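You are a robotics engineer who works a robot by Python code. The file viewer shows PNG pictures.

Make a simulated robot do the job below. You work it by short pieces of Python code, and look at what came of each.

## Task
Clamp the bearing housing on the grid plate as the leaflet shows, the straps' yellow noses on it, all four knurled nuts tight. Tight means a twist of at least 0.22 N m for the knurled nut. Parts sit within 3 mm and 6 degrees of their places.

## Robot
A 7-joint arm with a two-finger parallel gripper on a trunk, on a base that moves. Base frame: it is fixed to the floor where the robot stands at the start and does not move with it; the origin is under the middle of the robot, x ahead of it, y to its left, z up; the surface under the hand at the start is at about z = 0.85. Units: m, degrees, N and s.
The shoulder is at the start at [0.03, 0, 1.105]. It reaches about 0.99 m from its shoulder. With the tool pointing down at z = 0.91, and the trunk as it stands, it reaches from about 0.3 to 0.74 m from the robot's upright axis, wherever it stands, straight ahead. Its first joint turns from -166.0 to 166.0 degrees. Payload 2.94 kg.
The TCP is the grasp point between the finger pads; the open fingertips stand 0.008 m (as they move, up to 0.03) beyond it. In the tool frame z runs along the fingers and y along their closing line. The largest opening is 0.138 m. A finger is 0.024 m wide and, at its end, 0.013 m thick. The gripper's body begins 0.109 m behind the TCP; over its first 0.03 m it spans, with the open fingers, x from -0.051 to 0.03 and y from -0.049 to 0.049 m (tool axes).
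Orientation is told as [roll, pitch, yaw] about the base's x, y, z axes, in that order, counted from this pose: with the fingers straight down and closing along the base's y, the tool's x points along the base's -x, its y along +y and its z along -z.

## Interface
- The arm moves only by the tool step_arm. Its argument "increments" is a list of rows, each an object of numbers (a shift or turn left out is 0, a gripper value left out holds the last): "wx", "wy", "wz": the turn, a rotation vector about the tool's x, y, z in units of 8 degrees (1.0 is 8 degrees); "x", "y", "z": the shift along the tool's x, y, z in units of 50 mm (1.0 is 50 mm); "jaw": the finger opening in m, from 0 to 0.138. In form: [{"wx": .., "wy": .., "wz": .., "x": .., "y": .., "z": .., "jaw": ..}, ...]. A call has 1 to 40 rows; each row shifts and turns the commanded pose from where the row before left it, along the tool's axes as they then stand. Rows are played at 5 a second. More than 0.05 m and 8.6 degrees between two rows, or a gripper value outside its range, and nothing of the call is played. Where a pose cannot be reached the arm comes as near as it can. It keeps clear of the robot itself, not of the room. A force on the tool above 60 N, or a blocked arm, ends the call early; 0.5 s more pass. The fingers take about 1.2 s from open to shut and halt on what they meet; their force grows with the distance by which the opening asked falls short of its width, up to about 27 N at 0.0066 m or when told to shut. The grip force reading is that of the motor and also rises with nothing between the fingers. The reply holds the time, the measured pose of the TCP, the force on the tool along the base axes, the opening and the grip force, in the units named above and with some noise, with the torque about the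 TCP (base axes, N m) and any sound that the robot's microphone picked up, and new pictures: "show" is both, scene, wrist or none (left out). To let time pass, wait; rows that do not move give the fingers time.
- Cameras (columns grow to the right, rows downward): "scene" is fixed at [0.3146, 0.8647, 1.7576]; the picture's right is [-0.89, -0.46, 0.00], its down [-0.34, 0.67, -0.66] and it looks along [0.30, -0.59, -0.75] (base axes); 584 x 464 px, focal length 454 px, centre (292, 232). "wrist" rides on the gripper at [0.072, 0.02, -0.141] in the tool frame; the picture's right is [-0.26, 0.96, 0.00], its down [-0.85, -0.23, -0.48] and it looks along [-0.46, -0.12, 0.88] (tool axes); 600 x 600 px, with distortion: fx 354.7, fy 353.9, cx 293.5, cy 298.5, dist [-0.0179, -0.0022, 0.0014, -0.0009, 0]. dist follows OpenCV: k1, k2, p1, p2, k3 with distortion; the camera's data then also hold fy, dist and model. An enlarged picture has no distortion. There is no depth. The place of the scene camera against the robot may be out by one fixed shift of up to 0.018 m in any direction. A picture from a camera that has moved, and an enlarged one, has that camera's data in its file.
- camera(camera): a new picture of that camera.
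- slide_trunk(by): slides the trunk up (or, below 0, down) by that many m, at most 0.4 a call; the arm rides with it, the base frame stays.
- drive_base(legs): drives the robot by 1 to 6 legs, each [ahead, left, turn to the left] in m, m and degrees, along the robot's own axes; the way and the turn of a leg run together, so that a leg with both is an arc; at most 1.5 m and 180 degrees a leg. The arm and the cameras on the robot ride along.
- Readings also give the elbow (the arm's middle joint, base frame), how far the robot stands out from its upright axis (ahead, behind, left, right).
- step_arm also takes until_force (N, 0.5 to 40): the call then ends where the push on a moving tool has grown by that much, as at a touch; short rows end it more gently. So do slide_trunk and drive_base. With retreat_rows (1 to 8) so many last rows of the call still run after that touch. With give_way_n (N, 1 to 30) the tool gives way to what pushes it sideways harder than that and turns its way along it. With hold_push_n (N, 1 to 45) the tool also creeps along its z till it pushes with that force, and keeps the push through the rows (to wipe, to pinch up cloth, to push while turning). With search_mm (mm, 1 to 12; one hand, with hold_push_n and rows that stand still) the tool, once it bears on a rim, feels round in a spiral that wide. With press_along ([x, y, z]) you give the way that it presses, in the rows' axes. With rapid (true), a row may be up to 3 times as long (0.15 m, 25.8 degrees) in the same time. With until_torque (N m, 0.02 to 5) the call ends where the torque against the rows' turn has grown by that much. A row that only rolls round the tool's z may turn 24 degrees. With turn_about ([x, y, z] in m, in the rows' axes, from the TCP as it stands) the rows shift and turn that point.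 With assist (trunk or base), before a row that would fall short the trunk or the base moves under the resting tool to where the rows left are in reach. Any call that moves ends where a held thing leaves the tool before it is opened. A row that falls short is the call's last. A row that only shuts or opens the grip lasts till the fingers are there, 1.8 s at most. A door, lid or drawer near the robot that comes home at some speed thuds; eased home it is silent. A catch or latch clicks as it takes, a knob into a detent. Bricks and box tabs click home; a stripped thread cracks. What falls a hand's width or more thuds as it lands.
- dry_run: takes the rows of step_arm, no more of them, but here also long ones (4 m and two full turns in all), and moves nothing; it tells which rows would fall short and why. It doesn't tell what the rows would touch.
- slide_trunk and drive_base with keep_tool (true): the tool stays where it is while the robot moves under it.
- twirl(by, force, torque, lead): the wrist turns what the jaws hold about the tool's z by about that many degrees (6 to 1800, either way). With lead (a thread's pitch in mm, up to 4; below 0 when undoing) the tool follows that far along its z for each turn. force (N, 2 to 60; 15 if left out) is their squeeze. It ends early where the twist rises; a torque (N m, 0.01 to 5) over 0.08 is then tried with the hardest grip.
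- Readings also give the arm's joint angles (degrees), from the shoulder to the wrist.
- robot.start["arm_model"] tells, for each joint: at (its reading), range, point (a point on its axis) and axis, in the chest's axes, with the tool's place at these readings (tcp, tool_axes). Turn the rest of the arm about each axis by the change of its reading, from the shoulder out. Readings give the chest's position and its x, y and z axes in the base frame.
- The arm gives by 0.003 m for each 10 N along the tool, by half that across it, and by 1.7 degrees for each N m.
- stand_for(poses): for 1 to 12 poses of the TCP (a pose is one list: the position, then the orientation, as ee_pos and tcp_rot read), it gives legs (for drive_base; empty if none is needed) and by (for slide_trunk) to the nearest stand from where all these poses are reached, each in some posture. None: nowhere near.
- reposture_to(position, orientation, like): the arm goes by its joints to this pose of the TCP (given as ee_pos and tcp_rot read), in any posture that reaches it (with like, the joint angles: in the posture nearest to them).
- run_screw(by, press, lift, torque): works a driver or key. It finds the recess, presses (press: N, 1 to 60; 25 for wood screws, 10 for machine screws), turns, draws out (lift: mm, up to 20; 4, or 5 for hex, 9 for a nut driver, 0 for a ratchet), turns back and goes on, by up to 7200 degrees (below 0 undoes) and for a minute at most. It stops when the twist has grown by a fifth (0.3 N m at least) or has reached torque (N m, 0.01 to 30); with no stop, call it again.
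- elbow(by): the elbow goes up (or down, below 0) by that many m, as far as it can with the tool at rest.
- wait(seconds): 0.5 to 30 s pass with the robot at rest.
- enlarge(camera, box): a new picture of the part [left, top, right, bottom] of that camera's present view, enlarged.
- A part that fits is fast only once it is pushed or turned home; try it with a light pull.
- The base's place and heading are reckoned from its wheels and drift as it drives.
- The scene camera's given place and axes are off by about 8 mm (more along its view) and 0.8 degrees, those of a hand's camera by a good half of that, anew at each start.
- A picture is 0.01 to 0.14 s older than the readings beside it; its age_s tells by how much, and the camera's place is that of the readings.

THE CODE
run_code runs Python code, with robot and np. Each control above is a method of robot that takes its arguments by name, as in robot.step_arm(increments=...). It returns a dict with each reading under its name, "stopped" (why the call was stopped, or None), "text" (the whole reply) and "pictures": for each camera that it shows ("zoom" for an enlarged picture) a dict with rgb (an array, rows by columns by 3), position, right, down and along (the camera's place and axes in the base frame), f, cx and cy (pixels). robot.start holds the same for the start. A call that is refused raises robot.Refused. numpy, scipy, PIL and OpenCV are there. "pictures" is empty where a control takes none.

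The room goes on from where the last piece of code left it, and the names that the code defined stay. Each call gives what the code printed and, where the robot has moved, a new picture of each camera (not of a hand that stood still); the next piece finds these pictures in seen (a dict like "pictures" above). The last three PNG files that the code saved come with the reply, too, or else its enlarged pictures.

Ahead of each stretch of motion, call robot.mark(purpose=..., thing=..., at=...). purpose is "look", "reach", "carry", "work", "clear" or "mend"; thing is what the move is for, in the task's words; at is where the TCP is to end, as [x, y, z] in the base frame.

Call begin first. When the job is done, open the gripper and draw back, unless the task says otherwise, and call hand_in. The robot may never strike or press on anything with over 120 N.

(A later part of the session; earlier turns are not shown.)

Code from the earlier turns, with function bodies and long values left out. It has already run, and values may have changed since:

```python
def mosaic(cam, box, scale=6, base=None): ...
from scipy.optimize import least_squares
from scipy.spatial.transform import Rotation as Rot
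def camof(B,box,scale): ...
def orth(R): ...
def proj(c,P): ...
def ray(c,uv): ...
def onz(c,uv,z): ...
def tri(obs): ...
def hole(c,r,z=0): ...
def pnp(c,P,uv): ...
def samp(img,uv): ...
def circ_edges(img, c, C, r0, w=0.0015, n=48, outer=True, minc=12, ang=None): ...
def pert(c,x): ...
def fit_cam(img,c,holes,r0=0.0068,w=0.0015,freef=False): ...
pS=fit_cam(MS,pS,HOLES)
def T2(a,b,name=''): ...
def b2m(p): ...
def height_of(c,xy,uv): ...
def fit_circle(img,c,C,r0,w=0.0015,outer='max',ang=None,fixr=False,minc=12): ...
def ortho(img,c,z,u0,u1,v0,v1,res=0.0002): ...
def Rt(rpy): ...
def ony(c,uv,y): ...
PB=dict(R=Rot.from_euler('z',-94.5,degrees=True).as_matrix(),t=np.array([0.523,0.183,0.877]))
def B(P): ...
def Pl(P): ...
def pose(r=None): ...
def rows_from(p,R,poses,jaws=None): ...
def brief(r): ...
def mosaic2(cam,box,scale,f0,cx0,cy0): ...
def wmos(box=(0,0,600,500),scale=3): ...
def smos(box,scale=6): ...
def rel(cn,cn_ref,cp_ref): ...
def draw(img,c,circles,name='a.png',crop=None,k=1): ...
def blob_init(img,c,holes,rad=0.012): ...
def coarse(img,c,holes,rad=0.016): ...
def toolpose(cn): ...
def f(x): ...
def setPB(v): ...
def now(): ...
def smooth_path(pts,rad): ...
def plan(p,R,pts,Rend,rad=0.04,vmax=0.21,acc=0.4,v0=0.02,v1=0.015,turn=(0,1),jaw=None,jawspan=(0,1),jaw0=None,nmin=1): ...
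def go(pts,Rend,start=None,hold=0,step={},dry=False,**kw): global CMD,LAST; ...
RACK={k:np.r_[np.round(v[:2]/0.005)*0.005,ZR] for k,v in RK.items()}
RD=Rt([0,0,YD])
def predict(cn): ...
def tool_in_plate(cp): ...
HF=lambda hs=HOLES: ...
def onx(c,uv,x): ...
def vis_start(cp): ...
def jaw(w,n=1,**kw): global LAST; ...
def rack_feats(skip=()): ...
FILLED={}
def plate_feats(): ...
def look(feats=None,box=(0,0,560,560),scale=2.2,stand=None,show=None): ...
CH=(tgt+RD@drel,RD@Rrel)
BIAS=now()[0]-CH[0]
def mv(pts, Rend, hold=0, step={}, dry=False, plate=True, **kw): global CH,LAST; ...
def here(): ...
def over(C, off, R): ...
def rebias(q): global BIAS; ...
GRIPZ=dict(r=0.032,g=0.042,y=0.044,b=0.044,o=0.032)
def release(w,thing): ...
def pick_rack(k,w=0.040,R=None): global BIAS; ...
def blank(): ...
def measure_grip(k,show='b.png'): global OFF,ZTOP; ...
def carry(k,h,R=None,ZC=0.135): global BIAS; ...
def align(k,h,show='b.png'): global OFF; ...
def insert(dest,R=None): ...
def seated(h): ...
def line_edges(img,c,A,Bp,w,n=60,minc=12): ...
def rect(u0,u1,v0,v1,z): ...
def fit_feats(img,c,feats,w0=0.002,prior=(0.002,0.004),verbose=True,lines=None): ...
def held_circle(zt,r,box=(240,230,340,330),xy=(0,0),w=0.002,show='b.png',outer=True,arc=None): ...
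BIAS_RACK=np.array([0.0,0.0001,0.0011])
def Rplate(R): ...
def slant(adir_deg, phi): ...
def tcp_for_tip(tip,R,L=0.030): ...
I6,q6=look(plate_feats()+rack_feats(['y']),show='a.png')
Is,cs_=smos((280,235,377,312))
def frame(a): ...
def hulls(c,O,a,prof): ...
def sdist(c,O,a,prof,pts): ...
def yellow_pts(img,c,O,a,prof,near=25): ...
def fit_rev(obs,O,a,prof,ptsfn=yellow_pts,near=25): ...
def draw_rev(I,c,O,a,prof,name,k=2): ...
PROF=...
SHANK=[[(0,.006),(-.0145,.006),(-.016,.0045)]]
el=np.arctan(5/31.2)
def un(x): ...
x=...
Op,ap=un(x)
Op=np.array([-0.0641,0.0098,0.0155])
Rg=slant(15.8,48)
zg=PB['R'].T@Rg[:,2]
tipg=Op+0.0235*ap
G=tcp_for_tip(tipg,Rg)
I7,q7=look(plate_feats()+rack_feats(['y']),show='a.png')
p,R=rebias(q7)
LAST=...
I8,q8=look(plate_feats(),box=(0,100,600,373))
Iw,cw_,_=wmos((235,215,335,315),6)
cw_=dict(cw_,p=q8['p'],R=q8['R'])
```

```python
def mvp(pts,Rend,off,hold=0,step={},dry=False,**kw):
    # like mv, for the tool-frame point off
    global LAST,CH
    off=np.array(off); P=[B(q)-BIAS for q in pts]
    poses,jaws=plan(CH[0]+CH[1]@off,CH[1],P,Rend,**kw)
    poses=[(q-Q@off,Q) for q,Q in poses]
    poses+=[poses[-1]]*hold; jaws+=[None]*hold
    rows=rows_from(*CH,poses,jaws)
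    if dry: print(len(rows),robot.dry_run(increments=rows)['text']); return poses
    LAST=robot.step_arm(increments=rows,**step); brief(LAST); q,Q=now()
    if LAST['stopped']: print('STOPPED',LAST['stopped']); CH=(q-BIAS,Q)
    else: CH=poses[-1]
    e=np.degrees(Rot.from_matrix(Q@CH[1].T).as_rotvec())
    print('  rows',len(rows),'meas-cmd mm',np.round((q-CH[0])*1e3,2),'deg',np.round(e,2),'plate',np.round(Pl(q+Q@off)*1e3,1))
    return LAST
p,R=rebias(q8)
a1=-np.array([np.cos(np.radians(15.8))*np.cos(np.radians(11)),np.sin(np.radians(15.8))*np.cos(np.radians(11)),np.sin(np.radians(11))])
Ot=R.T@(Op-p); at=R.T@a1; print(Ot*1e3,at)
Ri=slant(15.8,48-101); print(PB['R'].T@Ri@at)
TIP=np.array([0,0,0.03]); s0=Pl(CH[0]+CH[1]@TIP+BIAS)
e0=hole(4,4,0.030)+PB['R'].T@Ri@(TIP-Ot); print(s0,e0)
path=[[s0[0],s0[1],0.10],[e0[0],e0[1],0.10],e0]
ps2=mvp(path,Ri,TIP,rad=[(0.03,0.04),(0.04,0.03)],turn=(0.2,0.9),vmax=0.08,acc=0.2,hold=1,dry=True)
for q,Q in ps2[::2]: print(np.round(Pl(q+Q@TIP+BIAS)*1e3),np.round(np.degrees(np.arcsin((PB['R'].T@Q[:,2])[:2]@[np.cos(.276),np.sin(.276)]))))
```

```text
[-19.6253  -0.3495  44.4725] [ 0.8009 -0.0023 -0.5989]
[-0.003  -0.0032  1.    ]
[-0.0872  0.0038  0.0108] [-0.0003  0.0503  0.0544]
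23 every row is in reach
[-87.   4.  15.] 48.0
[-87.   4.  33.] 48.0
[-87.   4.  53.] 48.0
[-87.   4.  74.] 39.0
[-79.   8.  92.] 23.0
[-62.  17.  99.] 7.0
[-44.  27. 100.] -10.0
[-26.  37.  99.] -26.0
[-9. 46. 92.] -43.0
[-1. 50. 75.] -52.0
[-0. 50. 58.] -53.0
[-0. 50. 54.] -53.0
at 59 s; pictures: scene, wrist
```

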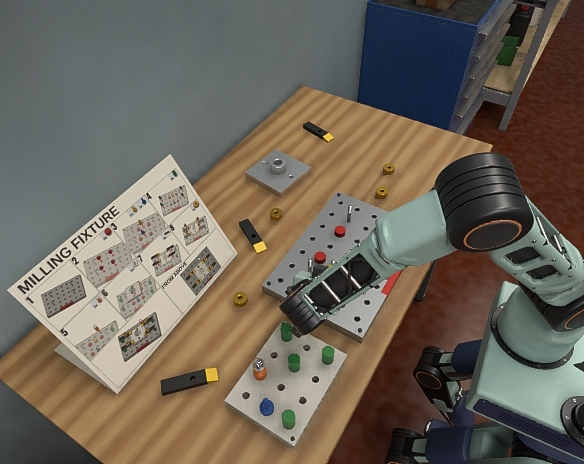

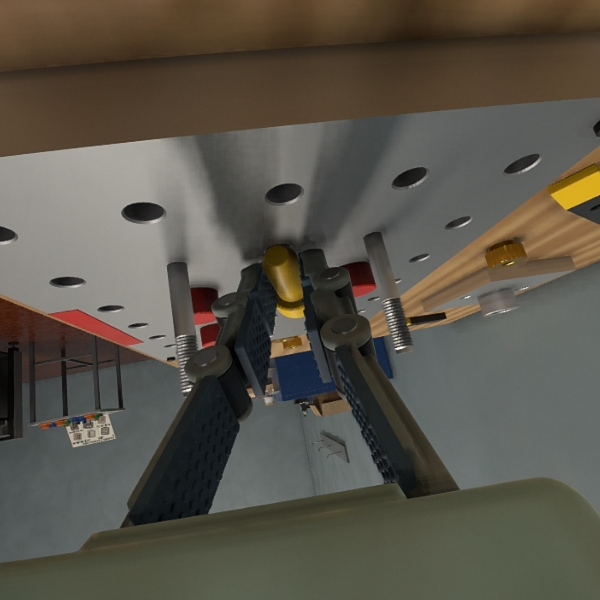

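```python
BIAS=np.array([0.0,0.001,0.001]); s0=Pl(CH[0]+CH[1]@TIP+BIAS)
path=[[s0[0],s0[1],0.10],[e0[0],e0[1],0.10],e0]
robot.mark(purpose='mend',thing='yellow locating pin, to its hole',at=B(tcp_for_tip(e0-[0,0,0.03],Ri)).tolist())
mvp(path,Ri,TIP,rad=[(0.03,0.04),(0.04,0.03)],turn=(0.2,0.9),vmax=0.08,acc=0.2,hold=1)
I9,q9=look(plate_feats(),show='c.png')
p,R=tool_in_plate(q9)
Iw,cw_,_=wmos((235,235,335,335),6); cw_=dict(cw_,p=q9['p'],R=q9['R'])
uv=proj(dict(pS,f=453.8,cx=292,cy=232),hole(4,4,0.035)); Is,cs_=smos((uv[0]-35,uv[1]-35,uv[0]+35,uv[1]+35))
draw_rev(Iw,cw_,p+R@Ot,R@at,PROF['y']+SHANK,'a.png'); draw_rev(Is,cs_,p+R@Ot,R@at,PROF['y']+SHANK,'b.png',3)
```

```text
{'stopped': None, 'clock': 63.7, 'ee_pos': [0.5809, 0.1608, 0.9479], 'tcp_rot': [0.1, 52.9, -78.9], 'wrist_force': [-0.2, -0.3, -0.3], 'torque': [-0.03, -0.02, 0.03], 'finger_gap': 0.0178, 'gripper_force': 26.6} ['joint angles: [29.0, 51.9, -6.2, 76.3, 38.8, 95.5, 32.2]', "joints allow a turn about the tool's z of: [150.0, -270.0]"]
  rows 23 meas-cmd mm [-1.12 -0.32  0.33] deg [-0.1  -0.1  -0.01] plate [ 1.1 49.3 53.7]
fit n 1378 inl 775 circles 16 line inl 99 med 0.113 dx [-0.33  0.55  0.01] [-0.05  0.07  0.11]
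tool in plate [23.71 56.1  71.88] tilt [-44.  -12.5]
at 64 s; pictures: scene, wrist, c.png, a.png, b.png
```

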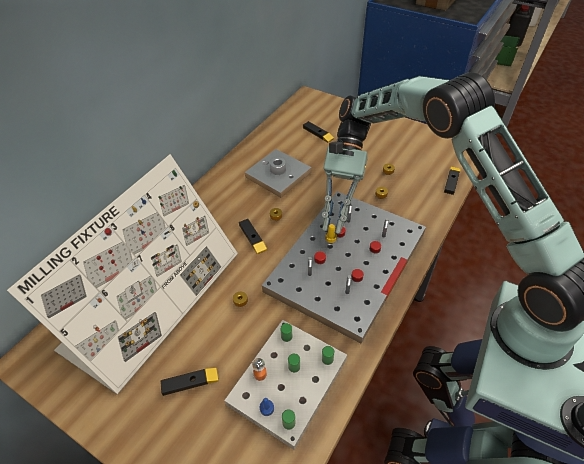

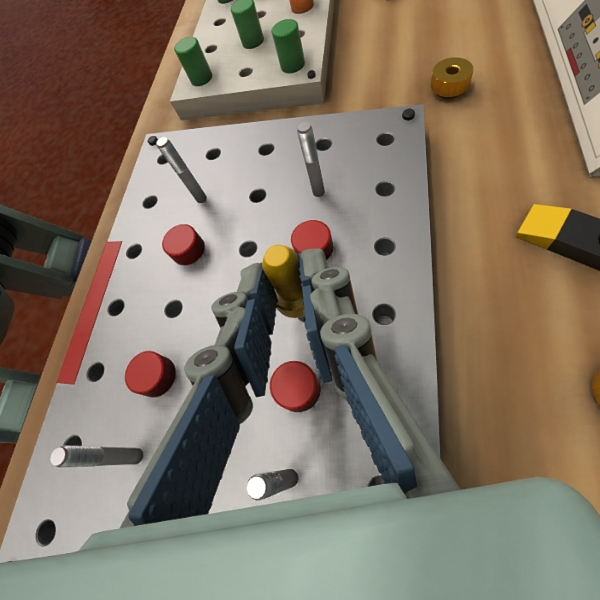

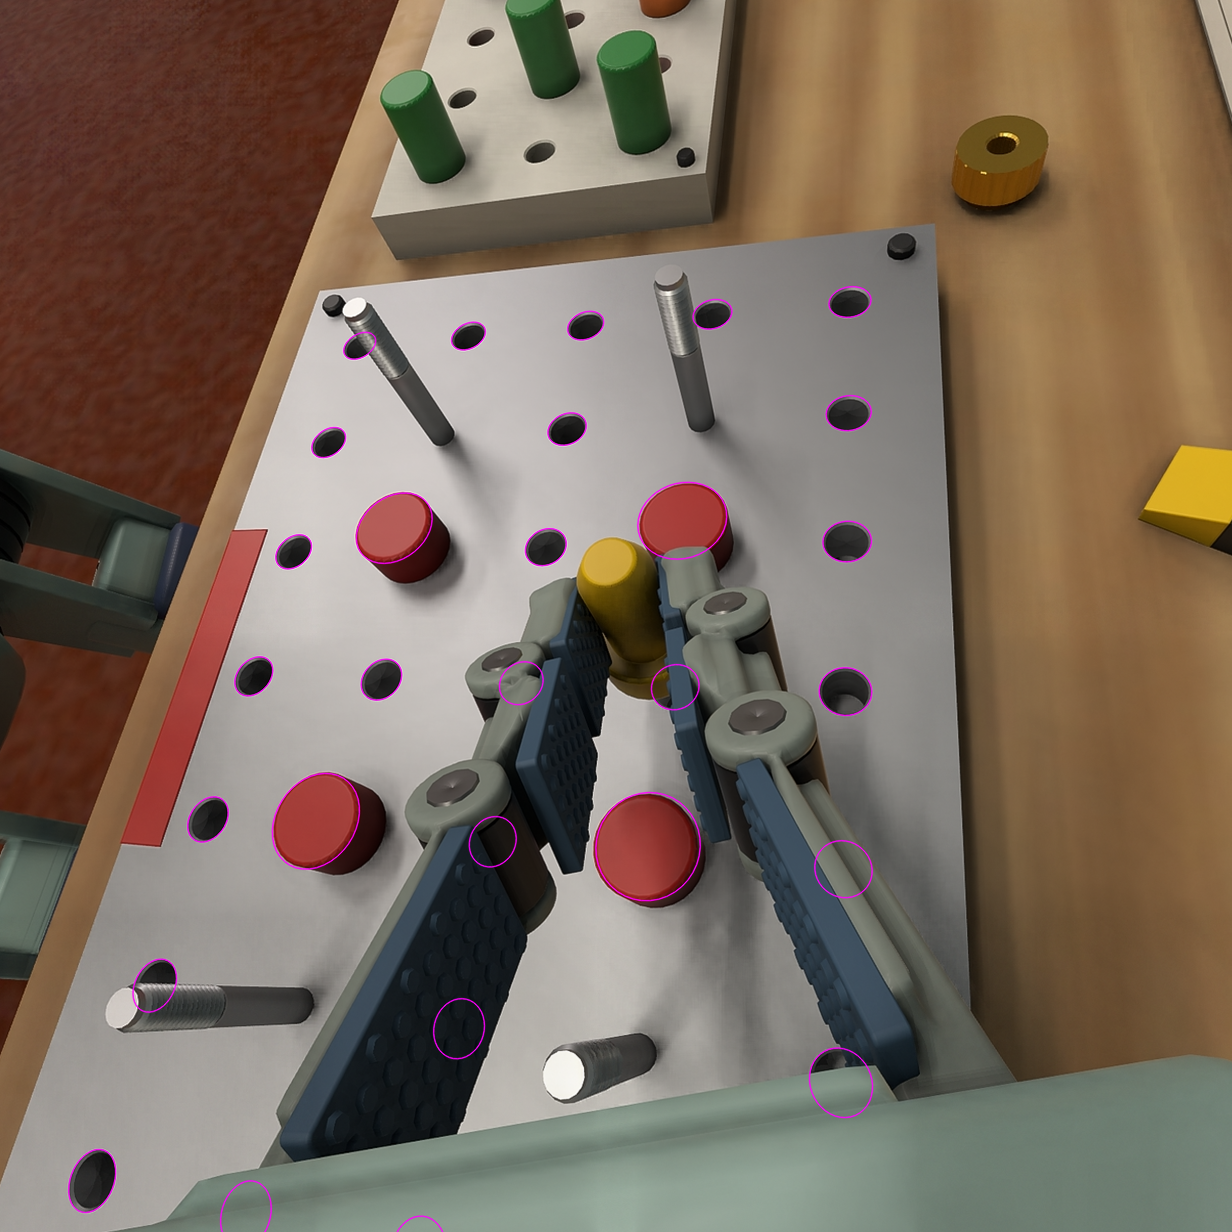

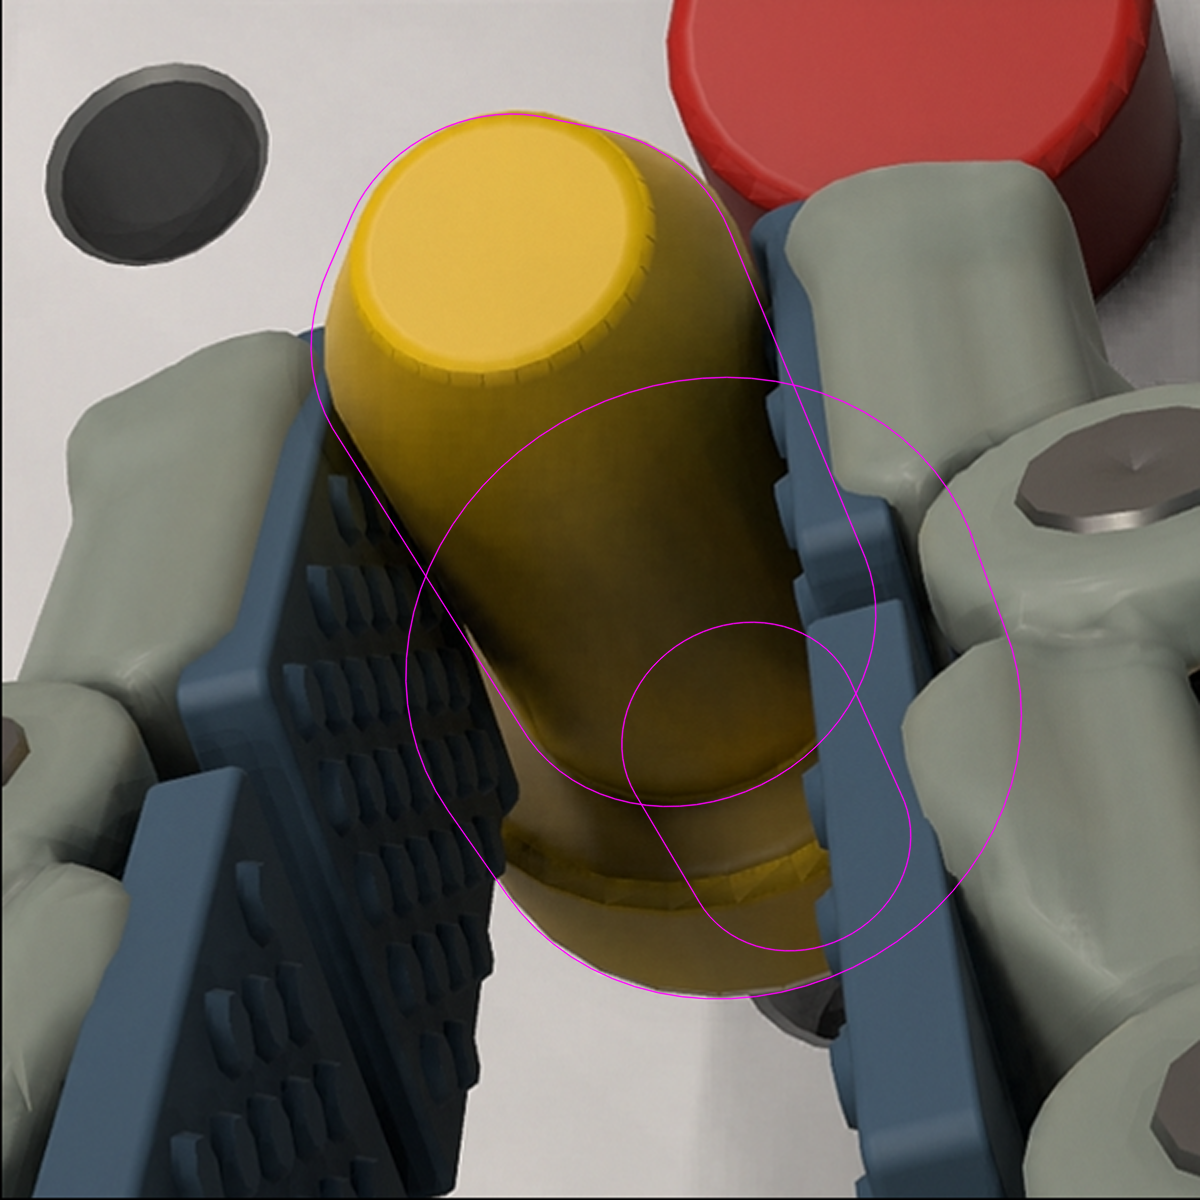

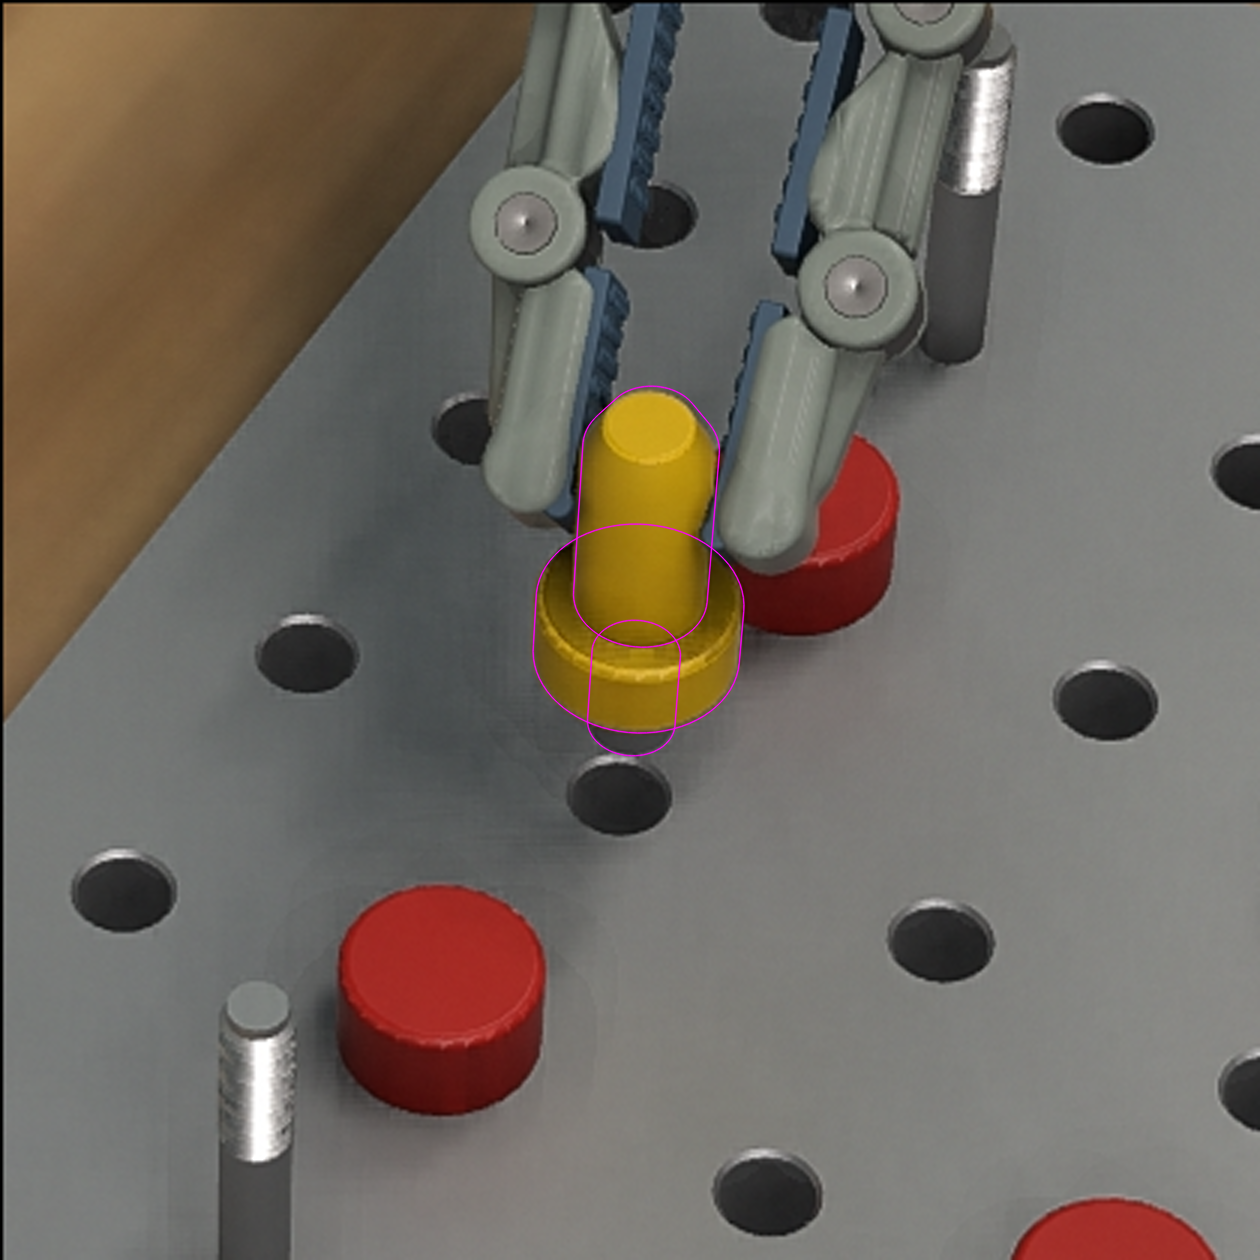

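```python
PROF['y']=[[(0,.014),(.0106,.014),(.0118,.0128)],[(.0118,.0089),(.0416,.0089),(.047,.0061),(.0476,.0056)]]
O1,a1=fit_rev([(Iw,cw_),(Is,cs_)],p+R@Ot,R@at,PROF['y'],near=10)
print('tilt',np.degrees(a1[:2]))
p,R=rebias(q9); Ot=R.T@(O1-p); at=R.T@a1
shk=Ot-0.012*at
print('shank',(p+R@shk)*1e3)
if np.degrees(np.hypot(*a1[:2]))<1.5:
    dest=np.array([0,0.05,-0.012])-R@shk
    mv([dest+[0,0,0.019],dest-[0,0,0.0012]],CH[1],rad=0.004,vmax=0.025,hold=2,step=dict(until_force=7))
    I10,q10=look(plate_feats()); p,R=tool_in_plate(q10)
    Iw,cw_,_=wmos((235,235,335,335),6); cw_=dict(cw_,p=q10['p'],R=q10['R']); Is,cs_=smos((uv[0]-35,uv[1]-35,uv[0]+35,uv[1]+35))
    O1,a1=fit_rev([(Iw,cw_),(Is,cs_)],p+R@Ot,R@at,PROF['y'],near=10); draw_rev(Is,cs_,O1,a1,PROF['y'],'b.png',3)
```

```text
rev fit n [300, 166] med 0.291 base [ 2.34 50.02 28.99] axis [-0.0484 -0.0193  0.9986]
tilt [-2.7739 -1.1032]
shank [ 2.9184 50.2517 17.0107]
at 64 s; pictures: none, as the robot has not moved
```

```python
Ot=np.array([-0.0196253,-0.0003495,0.0444725]); at=np.array([0.8009,-0.0023,-0.5989]); O=p+R@Ot; a=R@at; print(O*1e3,a)
Iwf,Isf=Iw.astype(np.float32),Is.astype(np.float32)
top=O+0.0476*a
A=fit_circle(Iwf,cw_,top,0.0053,0.0008); Bc=fit_circle(Isf,cs_,top,0.0058,0.001); print(A,Bc)
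Pt,e=tri([(cw_,proj(cw_,A[0])),(cs_,proj(cs_,Bc[0]))]); print('top',Pt*1e3,e)
zb=Pt[2]-0.0476
aw=np.arctan2(*(cw_['p']-O)[[1,0]]); as_=np.arctan2(*(cs_['p']-O)[[1,0]])
A=fit_circle(Iwf,cw_,[*O[:2],zb],0.014,0.0012,ang=aw+np.radians(np.linspace(-60,30,40)),fixr=True); Bc=fit_circle(Isf,cs_,[*O[:2],zb],0.014,0.0012,ang=as_+np.radians(np.linspace(-80,80,40)),fixr=True); print(A,Bc)
Pb,e=tri([(cw_,proj(cw_,A[0])),(cs_,proj(cs_,Bc[0]))]); print('base',Pb*1e3,e,np.linalg.norm(Pt-Pb))
draw_rev(Iw,cw_,Pb,Pt-Pb,PROF['y'],'a.png'); draw_rev(Is,cs_,Pb,Pt-Pb,PROF['y']+SHANK,'b.png',3)
```

```text
[ 1.0194 49.315  29.4226] [-0.0033 -0.0043  1.    ]
(array([0.0006, 0.0495, 0.077 ]), np.float64(0.005922285403645989), np.float64(0.04554690868573217), 48) (array([-0.0006,  0.0489,  0.077 ]), np.float64(0.0063139910495861595), np.float64(0.09356400764835632), 48)
top [ 0.1164 49.2051 76.1938] [np.float64(3.1233842238290175e-06), np.float64(3.1233842238065398e-06)]
(array([0.0006, 0.0492, 0.0286]), 0.014, np.float64(0.03115885463299186), 32) (array([0.0018, 0.05  , 0.0286]), 0.014, np.float64(0.1028757957598882), 40)
base [ 1.0159 49.5447 29.6795] [np.float64(0.00010555524395968796), np.float64(0.00010555524395969357)] 0.04652427458368762
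at 64 s; pictures: a.png, b.png
```

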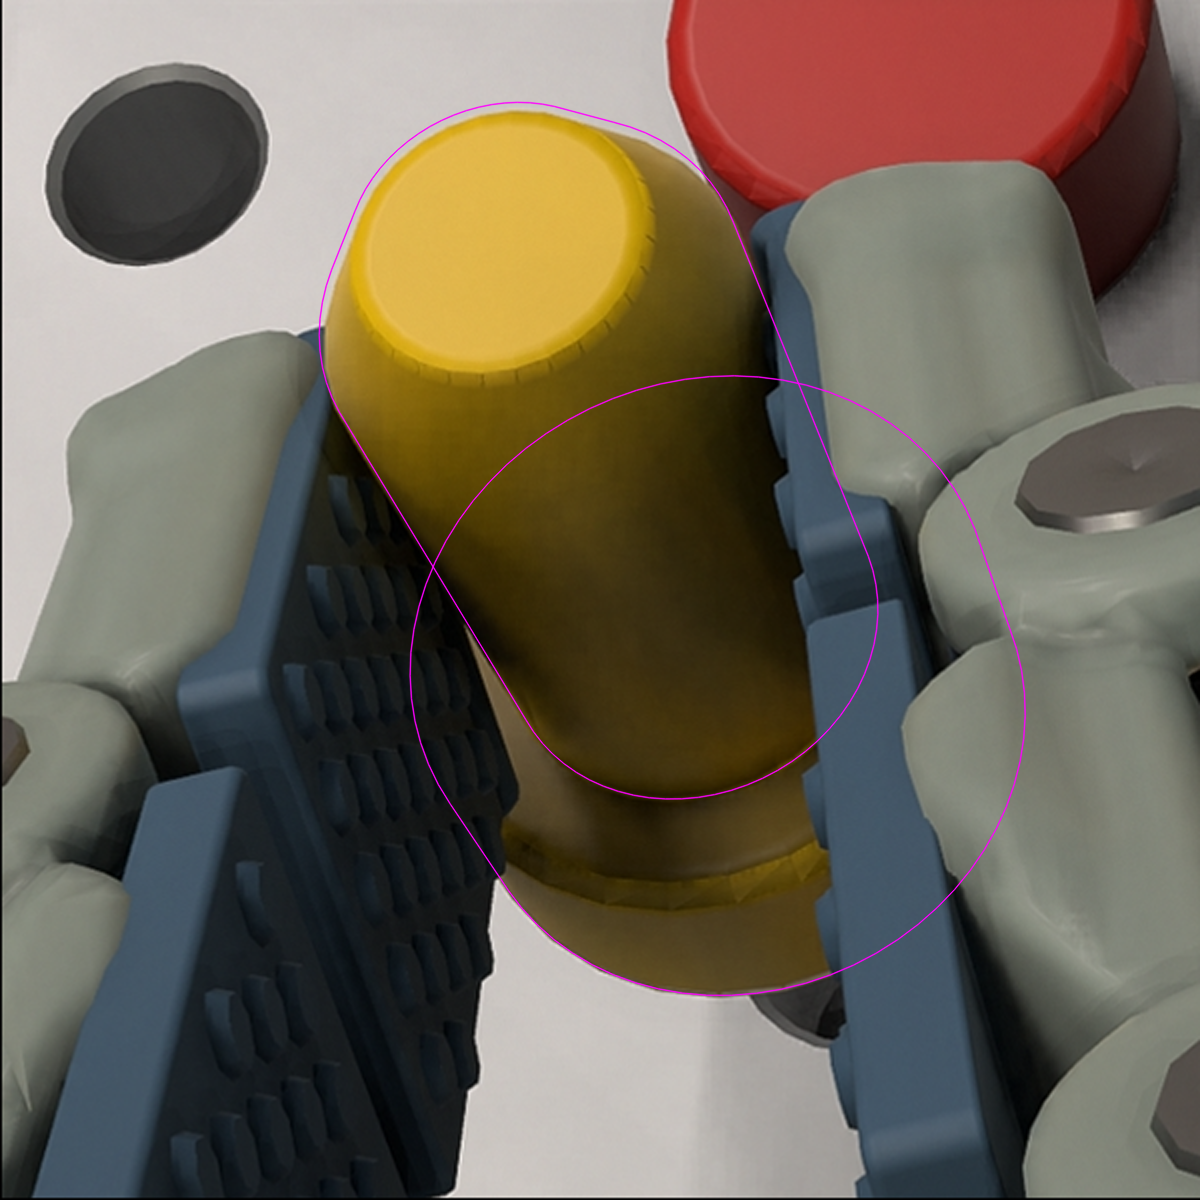

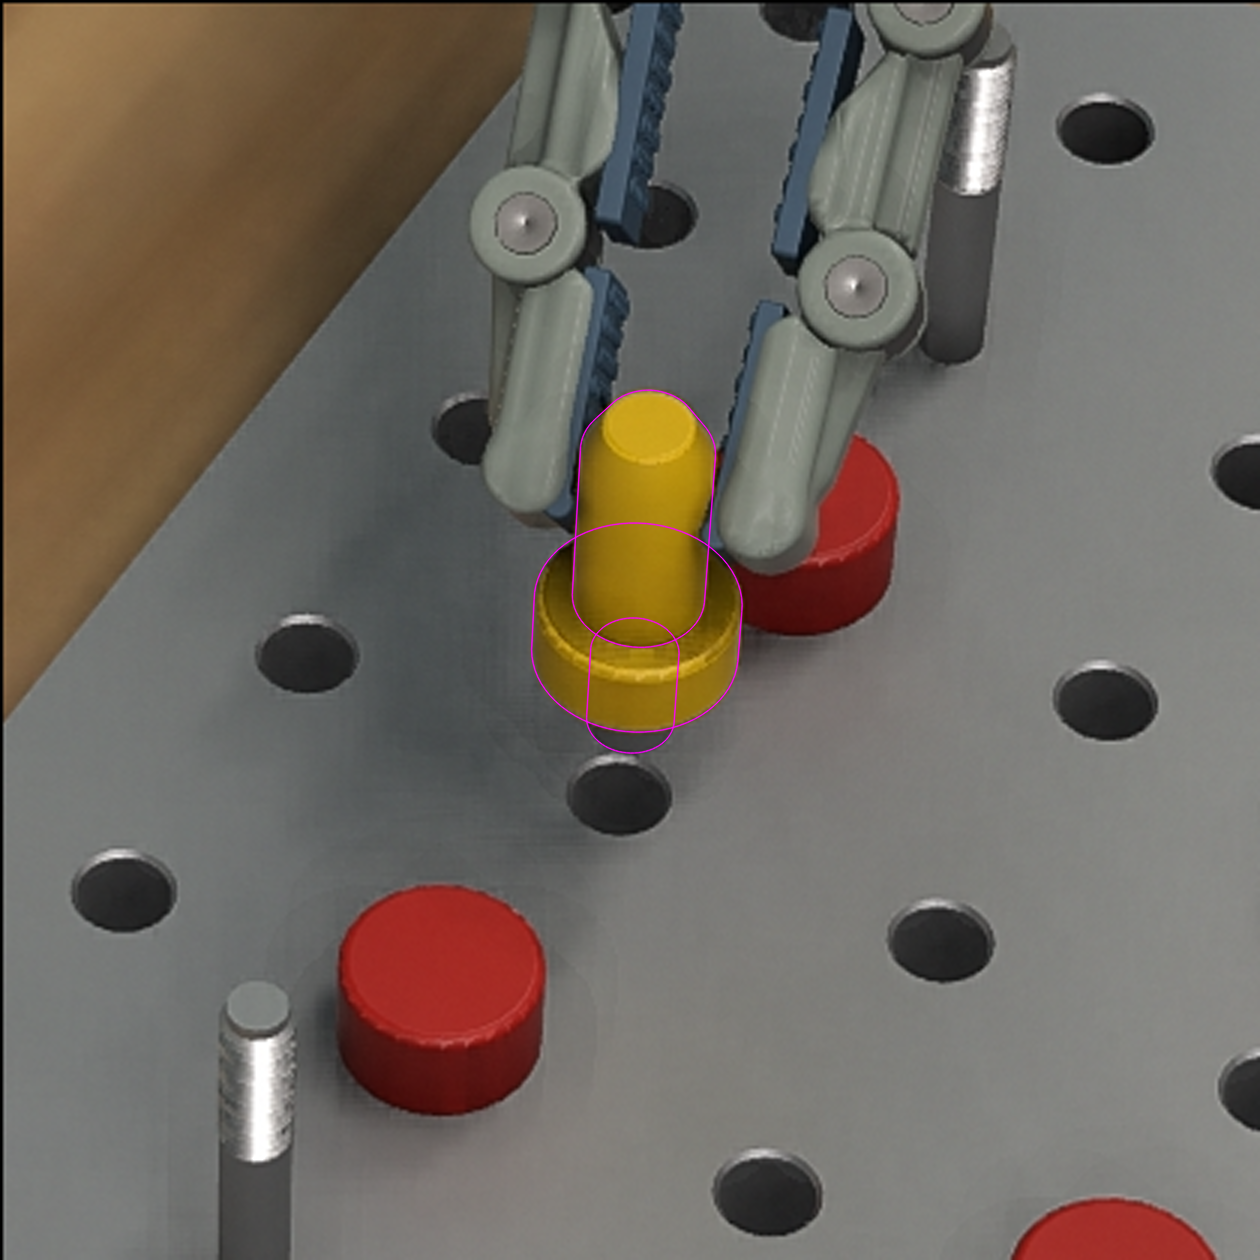

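```python
p,R=rebias(q9); a1=(Pt-Pb)/np.linalg.norm(Pt-Pb); Ot=R.T@(Pb-p); at=R.T@a1
corr=Rot.from_rotvec(np.cross(a1,[0,0,1])).as_matrix()
Rn=PB['R']@corr@PB['R'].T@CH[1]
# BIAS for the point Ot
BIAS=B(Pb)-(CH[0]+CH[1]@Ot)
mvp([hole(4,4,0.019),hole(4,4,-0.0012)],Rn,Ot,rad=0.004,vmax=0.025,turn=(0,0.3),hold=2,step=dict(until_force=7))
I10,q10=look(plate_feats()); p,R=tool_in_plate(q10); print('base by hand',(p+R@Ot)*1e3)
Is,cs_=smos((uv[0]-35,uv[1]-35,uv[0]+35,uv[1]+35)); draw_rev(Is,cs_,hole(4,4),np.array([0,0,1.]),PROF['y'],'b.png',3)
```

```text
{'stopped': None, 'clock': 65.6, 'ee_pos': [0.5824, 0.1616, 0.9186], 'tcp_rot': [-0.5, 54.2, -79.4], 'wrist_force': [-0.4, -0.1, 0.8], 'torque': [-0.02, -0.06, -0.01], 'finger_gap': 0.0178, 'gripper_force': 26.9} ['mean force: [0.17, -0.14, 0.36]', 'joint angles: [29.3, 55.7, -5.7, 75.1, 39.2, 94.4, 31.0]', "joints allow a turn about the tool's z of: [150.0, -270.0]"]
  rows 9 meas-cmd mm [0.75 1.7  1.15] deg [-0.14  0.13  0.06] plate [-1.7 51.3 -0.5]
fit n 1315 inl 755 circles 16 line inl 88 med 0.105 dx [ 0.93 -1.19  0.72] [-0.01  0.02  0.09]
tool in plate [22.7  56.92 41.95] tilt [-44.58 -12.9 ]
base by hand [-0.7139 49.9022  0.2284]
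at 66 s; pictures: scene, wrist, b.png
```

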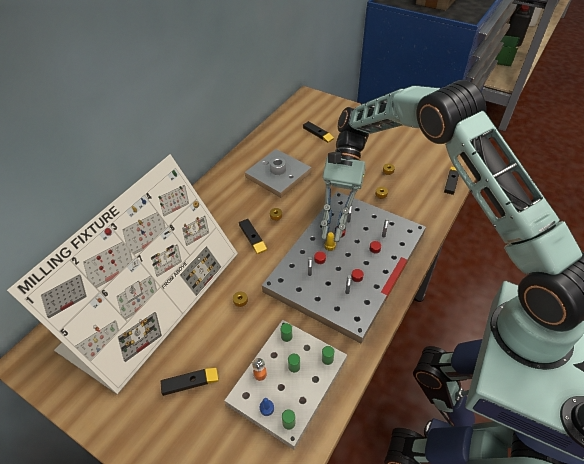

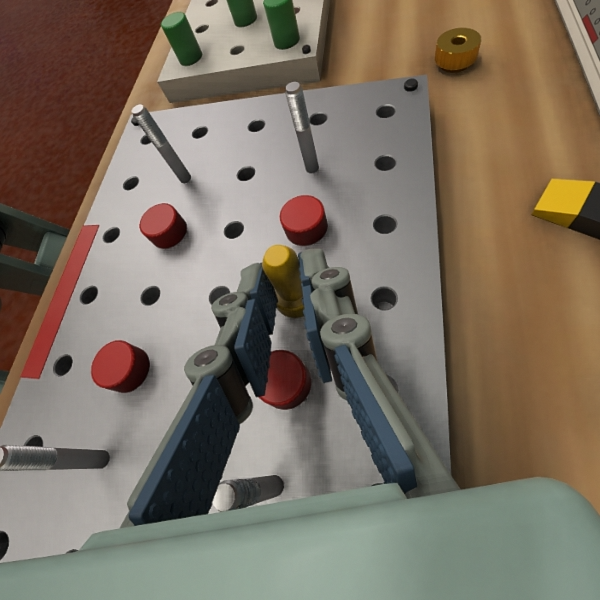

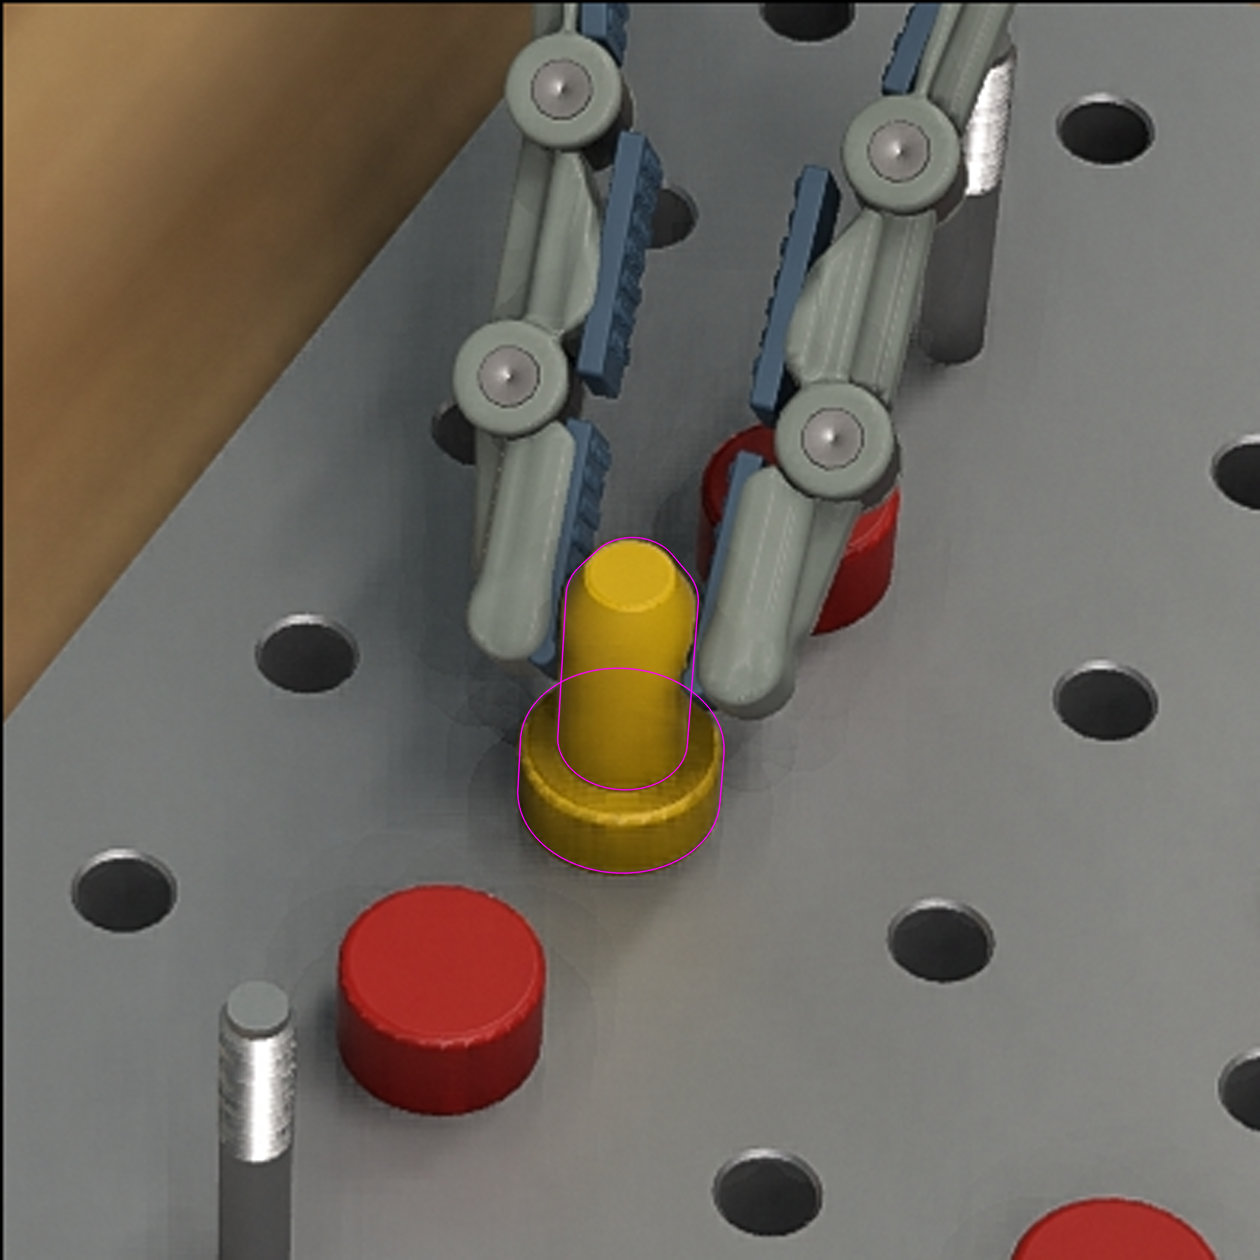

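```python
FILLED[(4,4)]='y'
release(0.034,'yellow locating pin')
GRIPZ['b']=0.032
BIAS=BIAS_RACK.copy(); s0=Pl(CH[0]+CH[1]@TIP+BIAS); g=RACK['b']+[0,0,0.002]
robot.mark(purpose='reach',thing='blue locating pin',at=B(g+[0,0,0.03]).tolist())
path=[[s0[0]+0.01,s0[1],0.11],[g[0],g[1],0.11],g]
mvp(path,RD,TIP,rad=[(0.04,0.05),(0.05,0.04)],turn=(0.15,0.72),jaw=0.040,jawspan=(0.3,1),acc=0.35,vmax=0.19)
jaw(0.0)
HEXTRA=[(0.0107,0.014),(0.0476,0.0026)]; ARC=np.radians(np.linspace(-50,50,48))
measure_grip('b')
```

```text
{'stopped': None, 'clock': 66.4, 'ee_pos': [0.5817, 0.1622, 0.917], 'tcp_rot': [-0.5, 54.2, -79.4], 'wrist_force': [0.8, -0.4, 0.5], 'torque': [0.0, -0.01, 0.0], 'finger_gap': 0.0338, 'gripper_force': 0.1} ['mean force: [0.49, -0.29, 0.06]', 'joint angles: [29.4, 55.8, -5.7, 75.1, 39.2, 94.3, 31.0]', "joints allow a turn about the tool's z of: [150.0, -270.0]"]
{'stopped': None, 'clock': 70.4, 'ee_pos': [0.5207, 0.6053, 0.9042], 'tcp_rot': [-0.1, -0.3, -49.9], 'wrist_force': [-0.3, 0.3, 0.0], 'torque': [-0.01, -0.01, -0.05], 'finger_gap': 0.0403, 'gripper_force': 0.0} ['joint angles: [-37.7, 35.2, 2.8, 95.7, -2.3, 49.1, 91.3]', "joints allow a turn about the tool's z of: [130.0, -300.0]"]
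  rows 18 meas-cmd mm [-2.48  1.15  1.43] deg [-0.15 -0.06 -0.  ] plate [-415.8  -42.5   -1.7]
{'stopped': None, 'clock': 71.1, 'ee_pos': [0.5207, 0.6052, 0.9043], 'tcp_rot': [-0.1, -0.3, -49.9], 'wrist_force': [0.0, 0.5, 0.6], 'torque': [0.0, -0.03, -0.01], 'finger_gap': 0.0278, 'gripper_force': 26.5} ['mean force: [-0.09, 0.27, 0.1]', 'joint angles: [-37.6, 35.2, 2.8, 95.8, -2.3, 49.1, 91.3]', "joints allow a turn about the tool's z of: [130.0, -300.0]"]
fit n 601 inl 322 circles 3 line inl 198 med 0.121 dx [-0.46 -0.39 -0.51] [0.03 0.02 0.04]
tool in plate [-416.26  -42.84   27.79] tilt [0.08 0.13]
expected [-2.8134  1.0974 31.7998] bias [-2.7213  1.5968  0.8915]
held centre (tool) [-3.09 -0.28 31.8 ] r 14.0 0.04 48
at 71 s; pictures: scene, wrist, b.png
```

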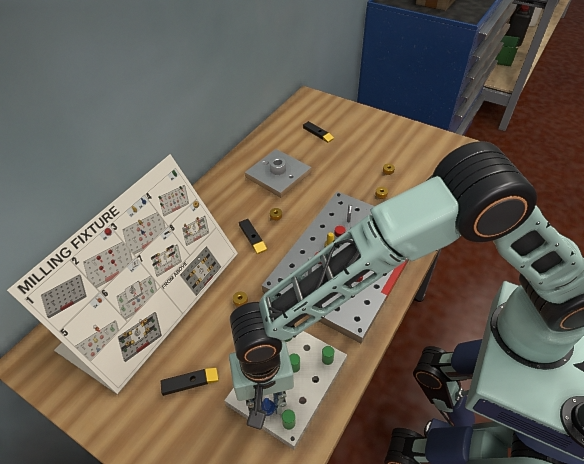

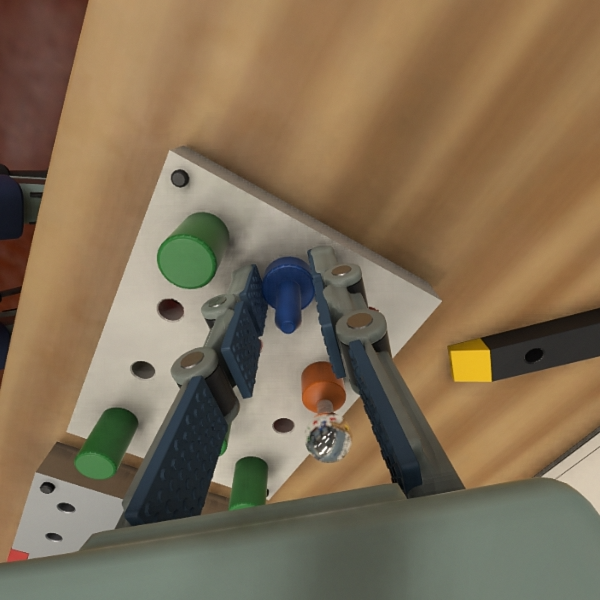

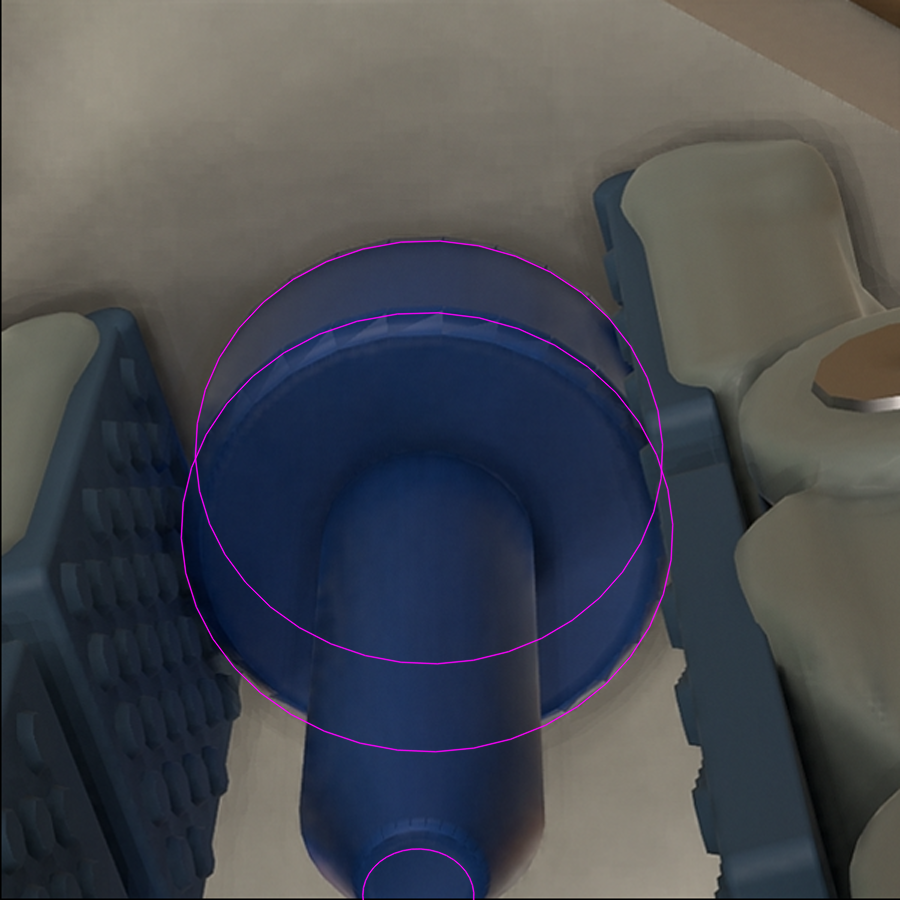

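```python
BIAS_RACK=np.array([-0.0024,0.0015,0.001]); BIAS_PLATE=np.array([-0.0012,0.0014,0.0012])
carry('b',(4,2))
if not LAST['stopped']: dest=align('b',(4,2))
```

```text
{'stopped': None, 'clock': 75.0, 'ee_pos': [0.4768, 0.1929, 0.9352], 'tcp_rot': [-0.1, 0.0, -49.9], 'wrist_force': [0.2, 0.0, -0.8], 'torque': [-0.01, -0.03, 0.02], 'finger_gap': 0.0278, 'gripper_force': 26.7} ['joint angles: [-1.3, 13.0, -14.9, 126.4, 4.9, 41.1, 32.9]', "joints allow a turn about the tool's z of: [190.0, -220.0]"]
  rows 17 meas-cmd mm [-0.98  1.88  1.89] deg [-0.05 -0.01 -0.09] plate [ -2.9 -51.8  58.5]
fit n 895 inl 676 circles 15 line inl 46 med 0.055 dx [0.75 0.02 0.44] [-0.06 -0.    0.13]
tool in plate [ -2.22 -51.77  58.89] tilt [ 0.05 -0.05]
held centre (tool) [-2.89 -0.17 31.8 ] r 14.0 0.026 48
off hole [-0.028   0.1244 27.0892] bias [-1.0042  1.2126  2.2889]
at 75 s; pictures: scene, wrist, b.png
```

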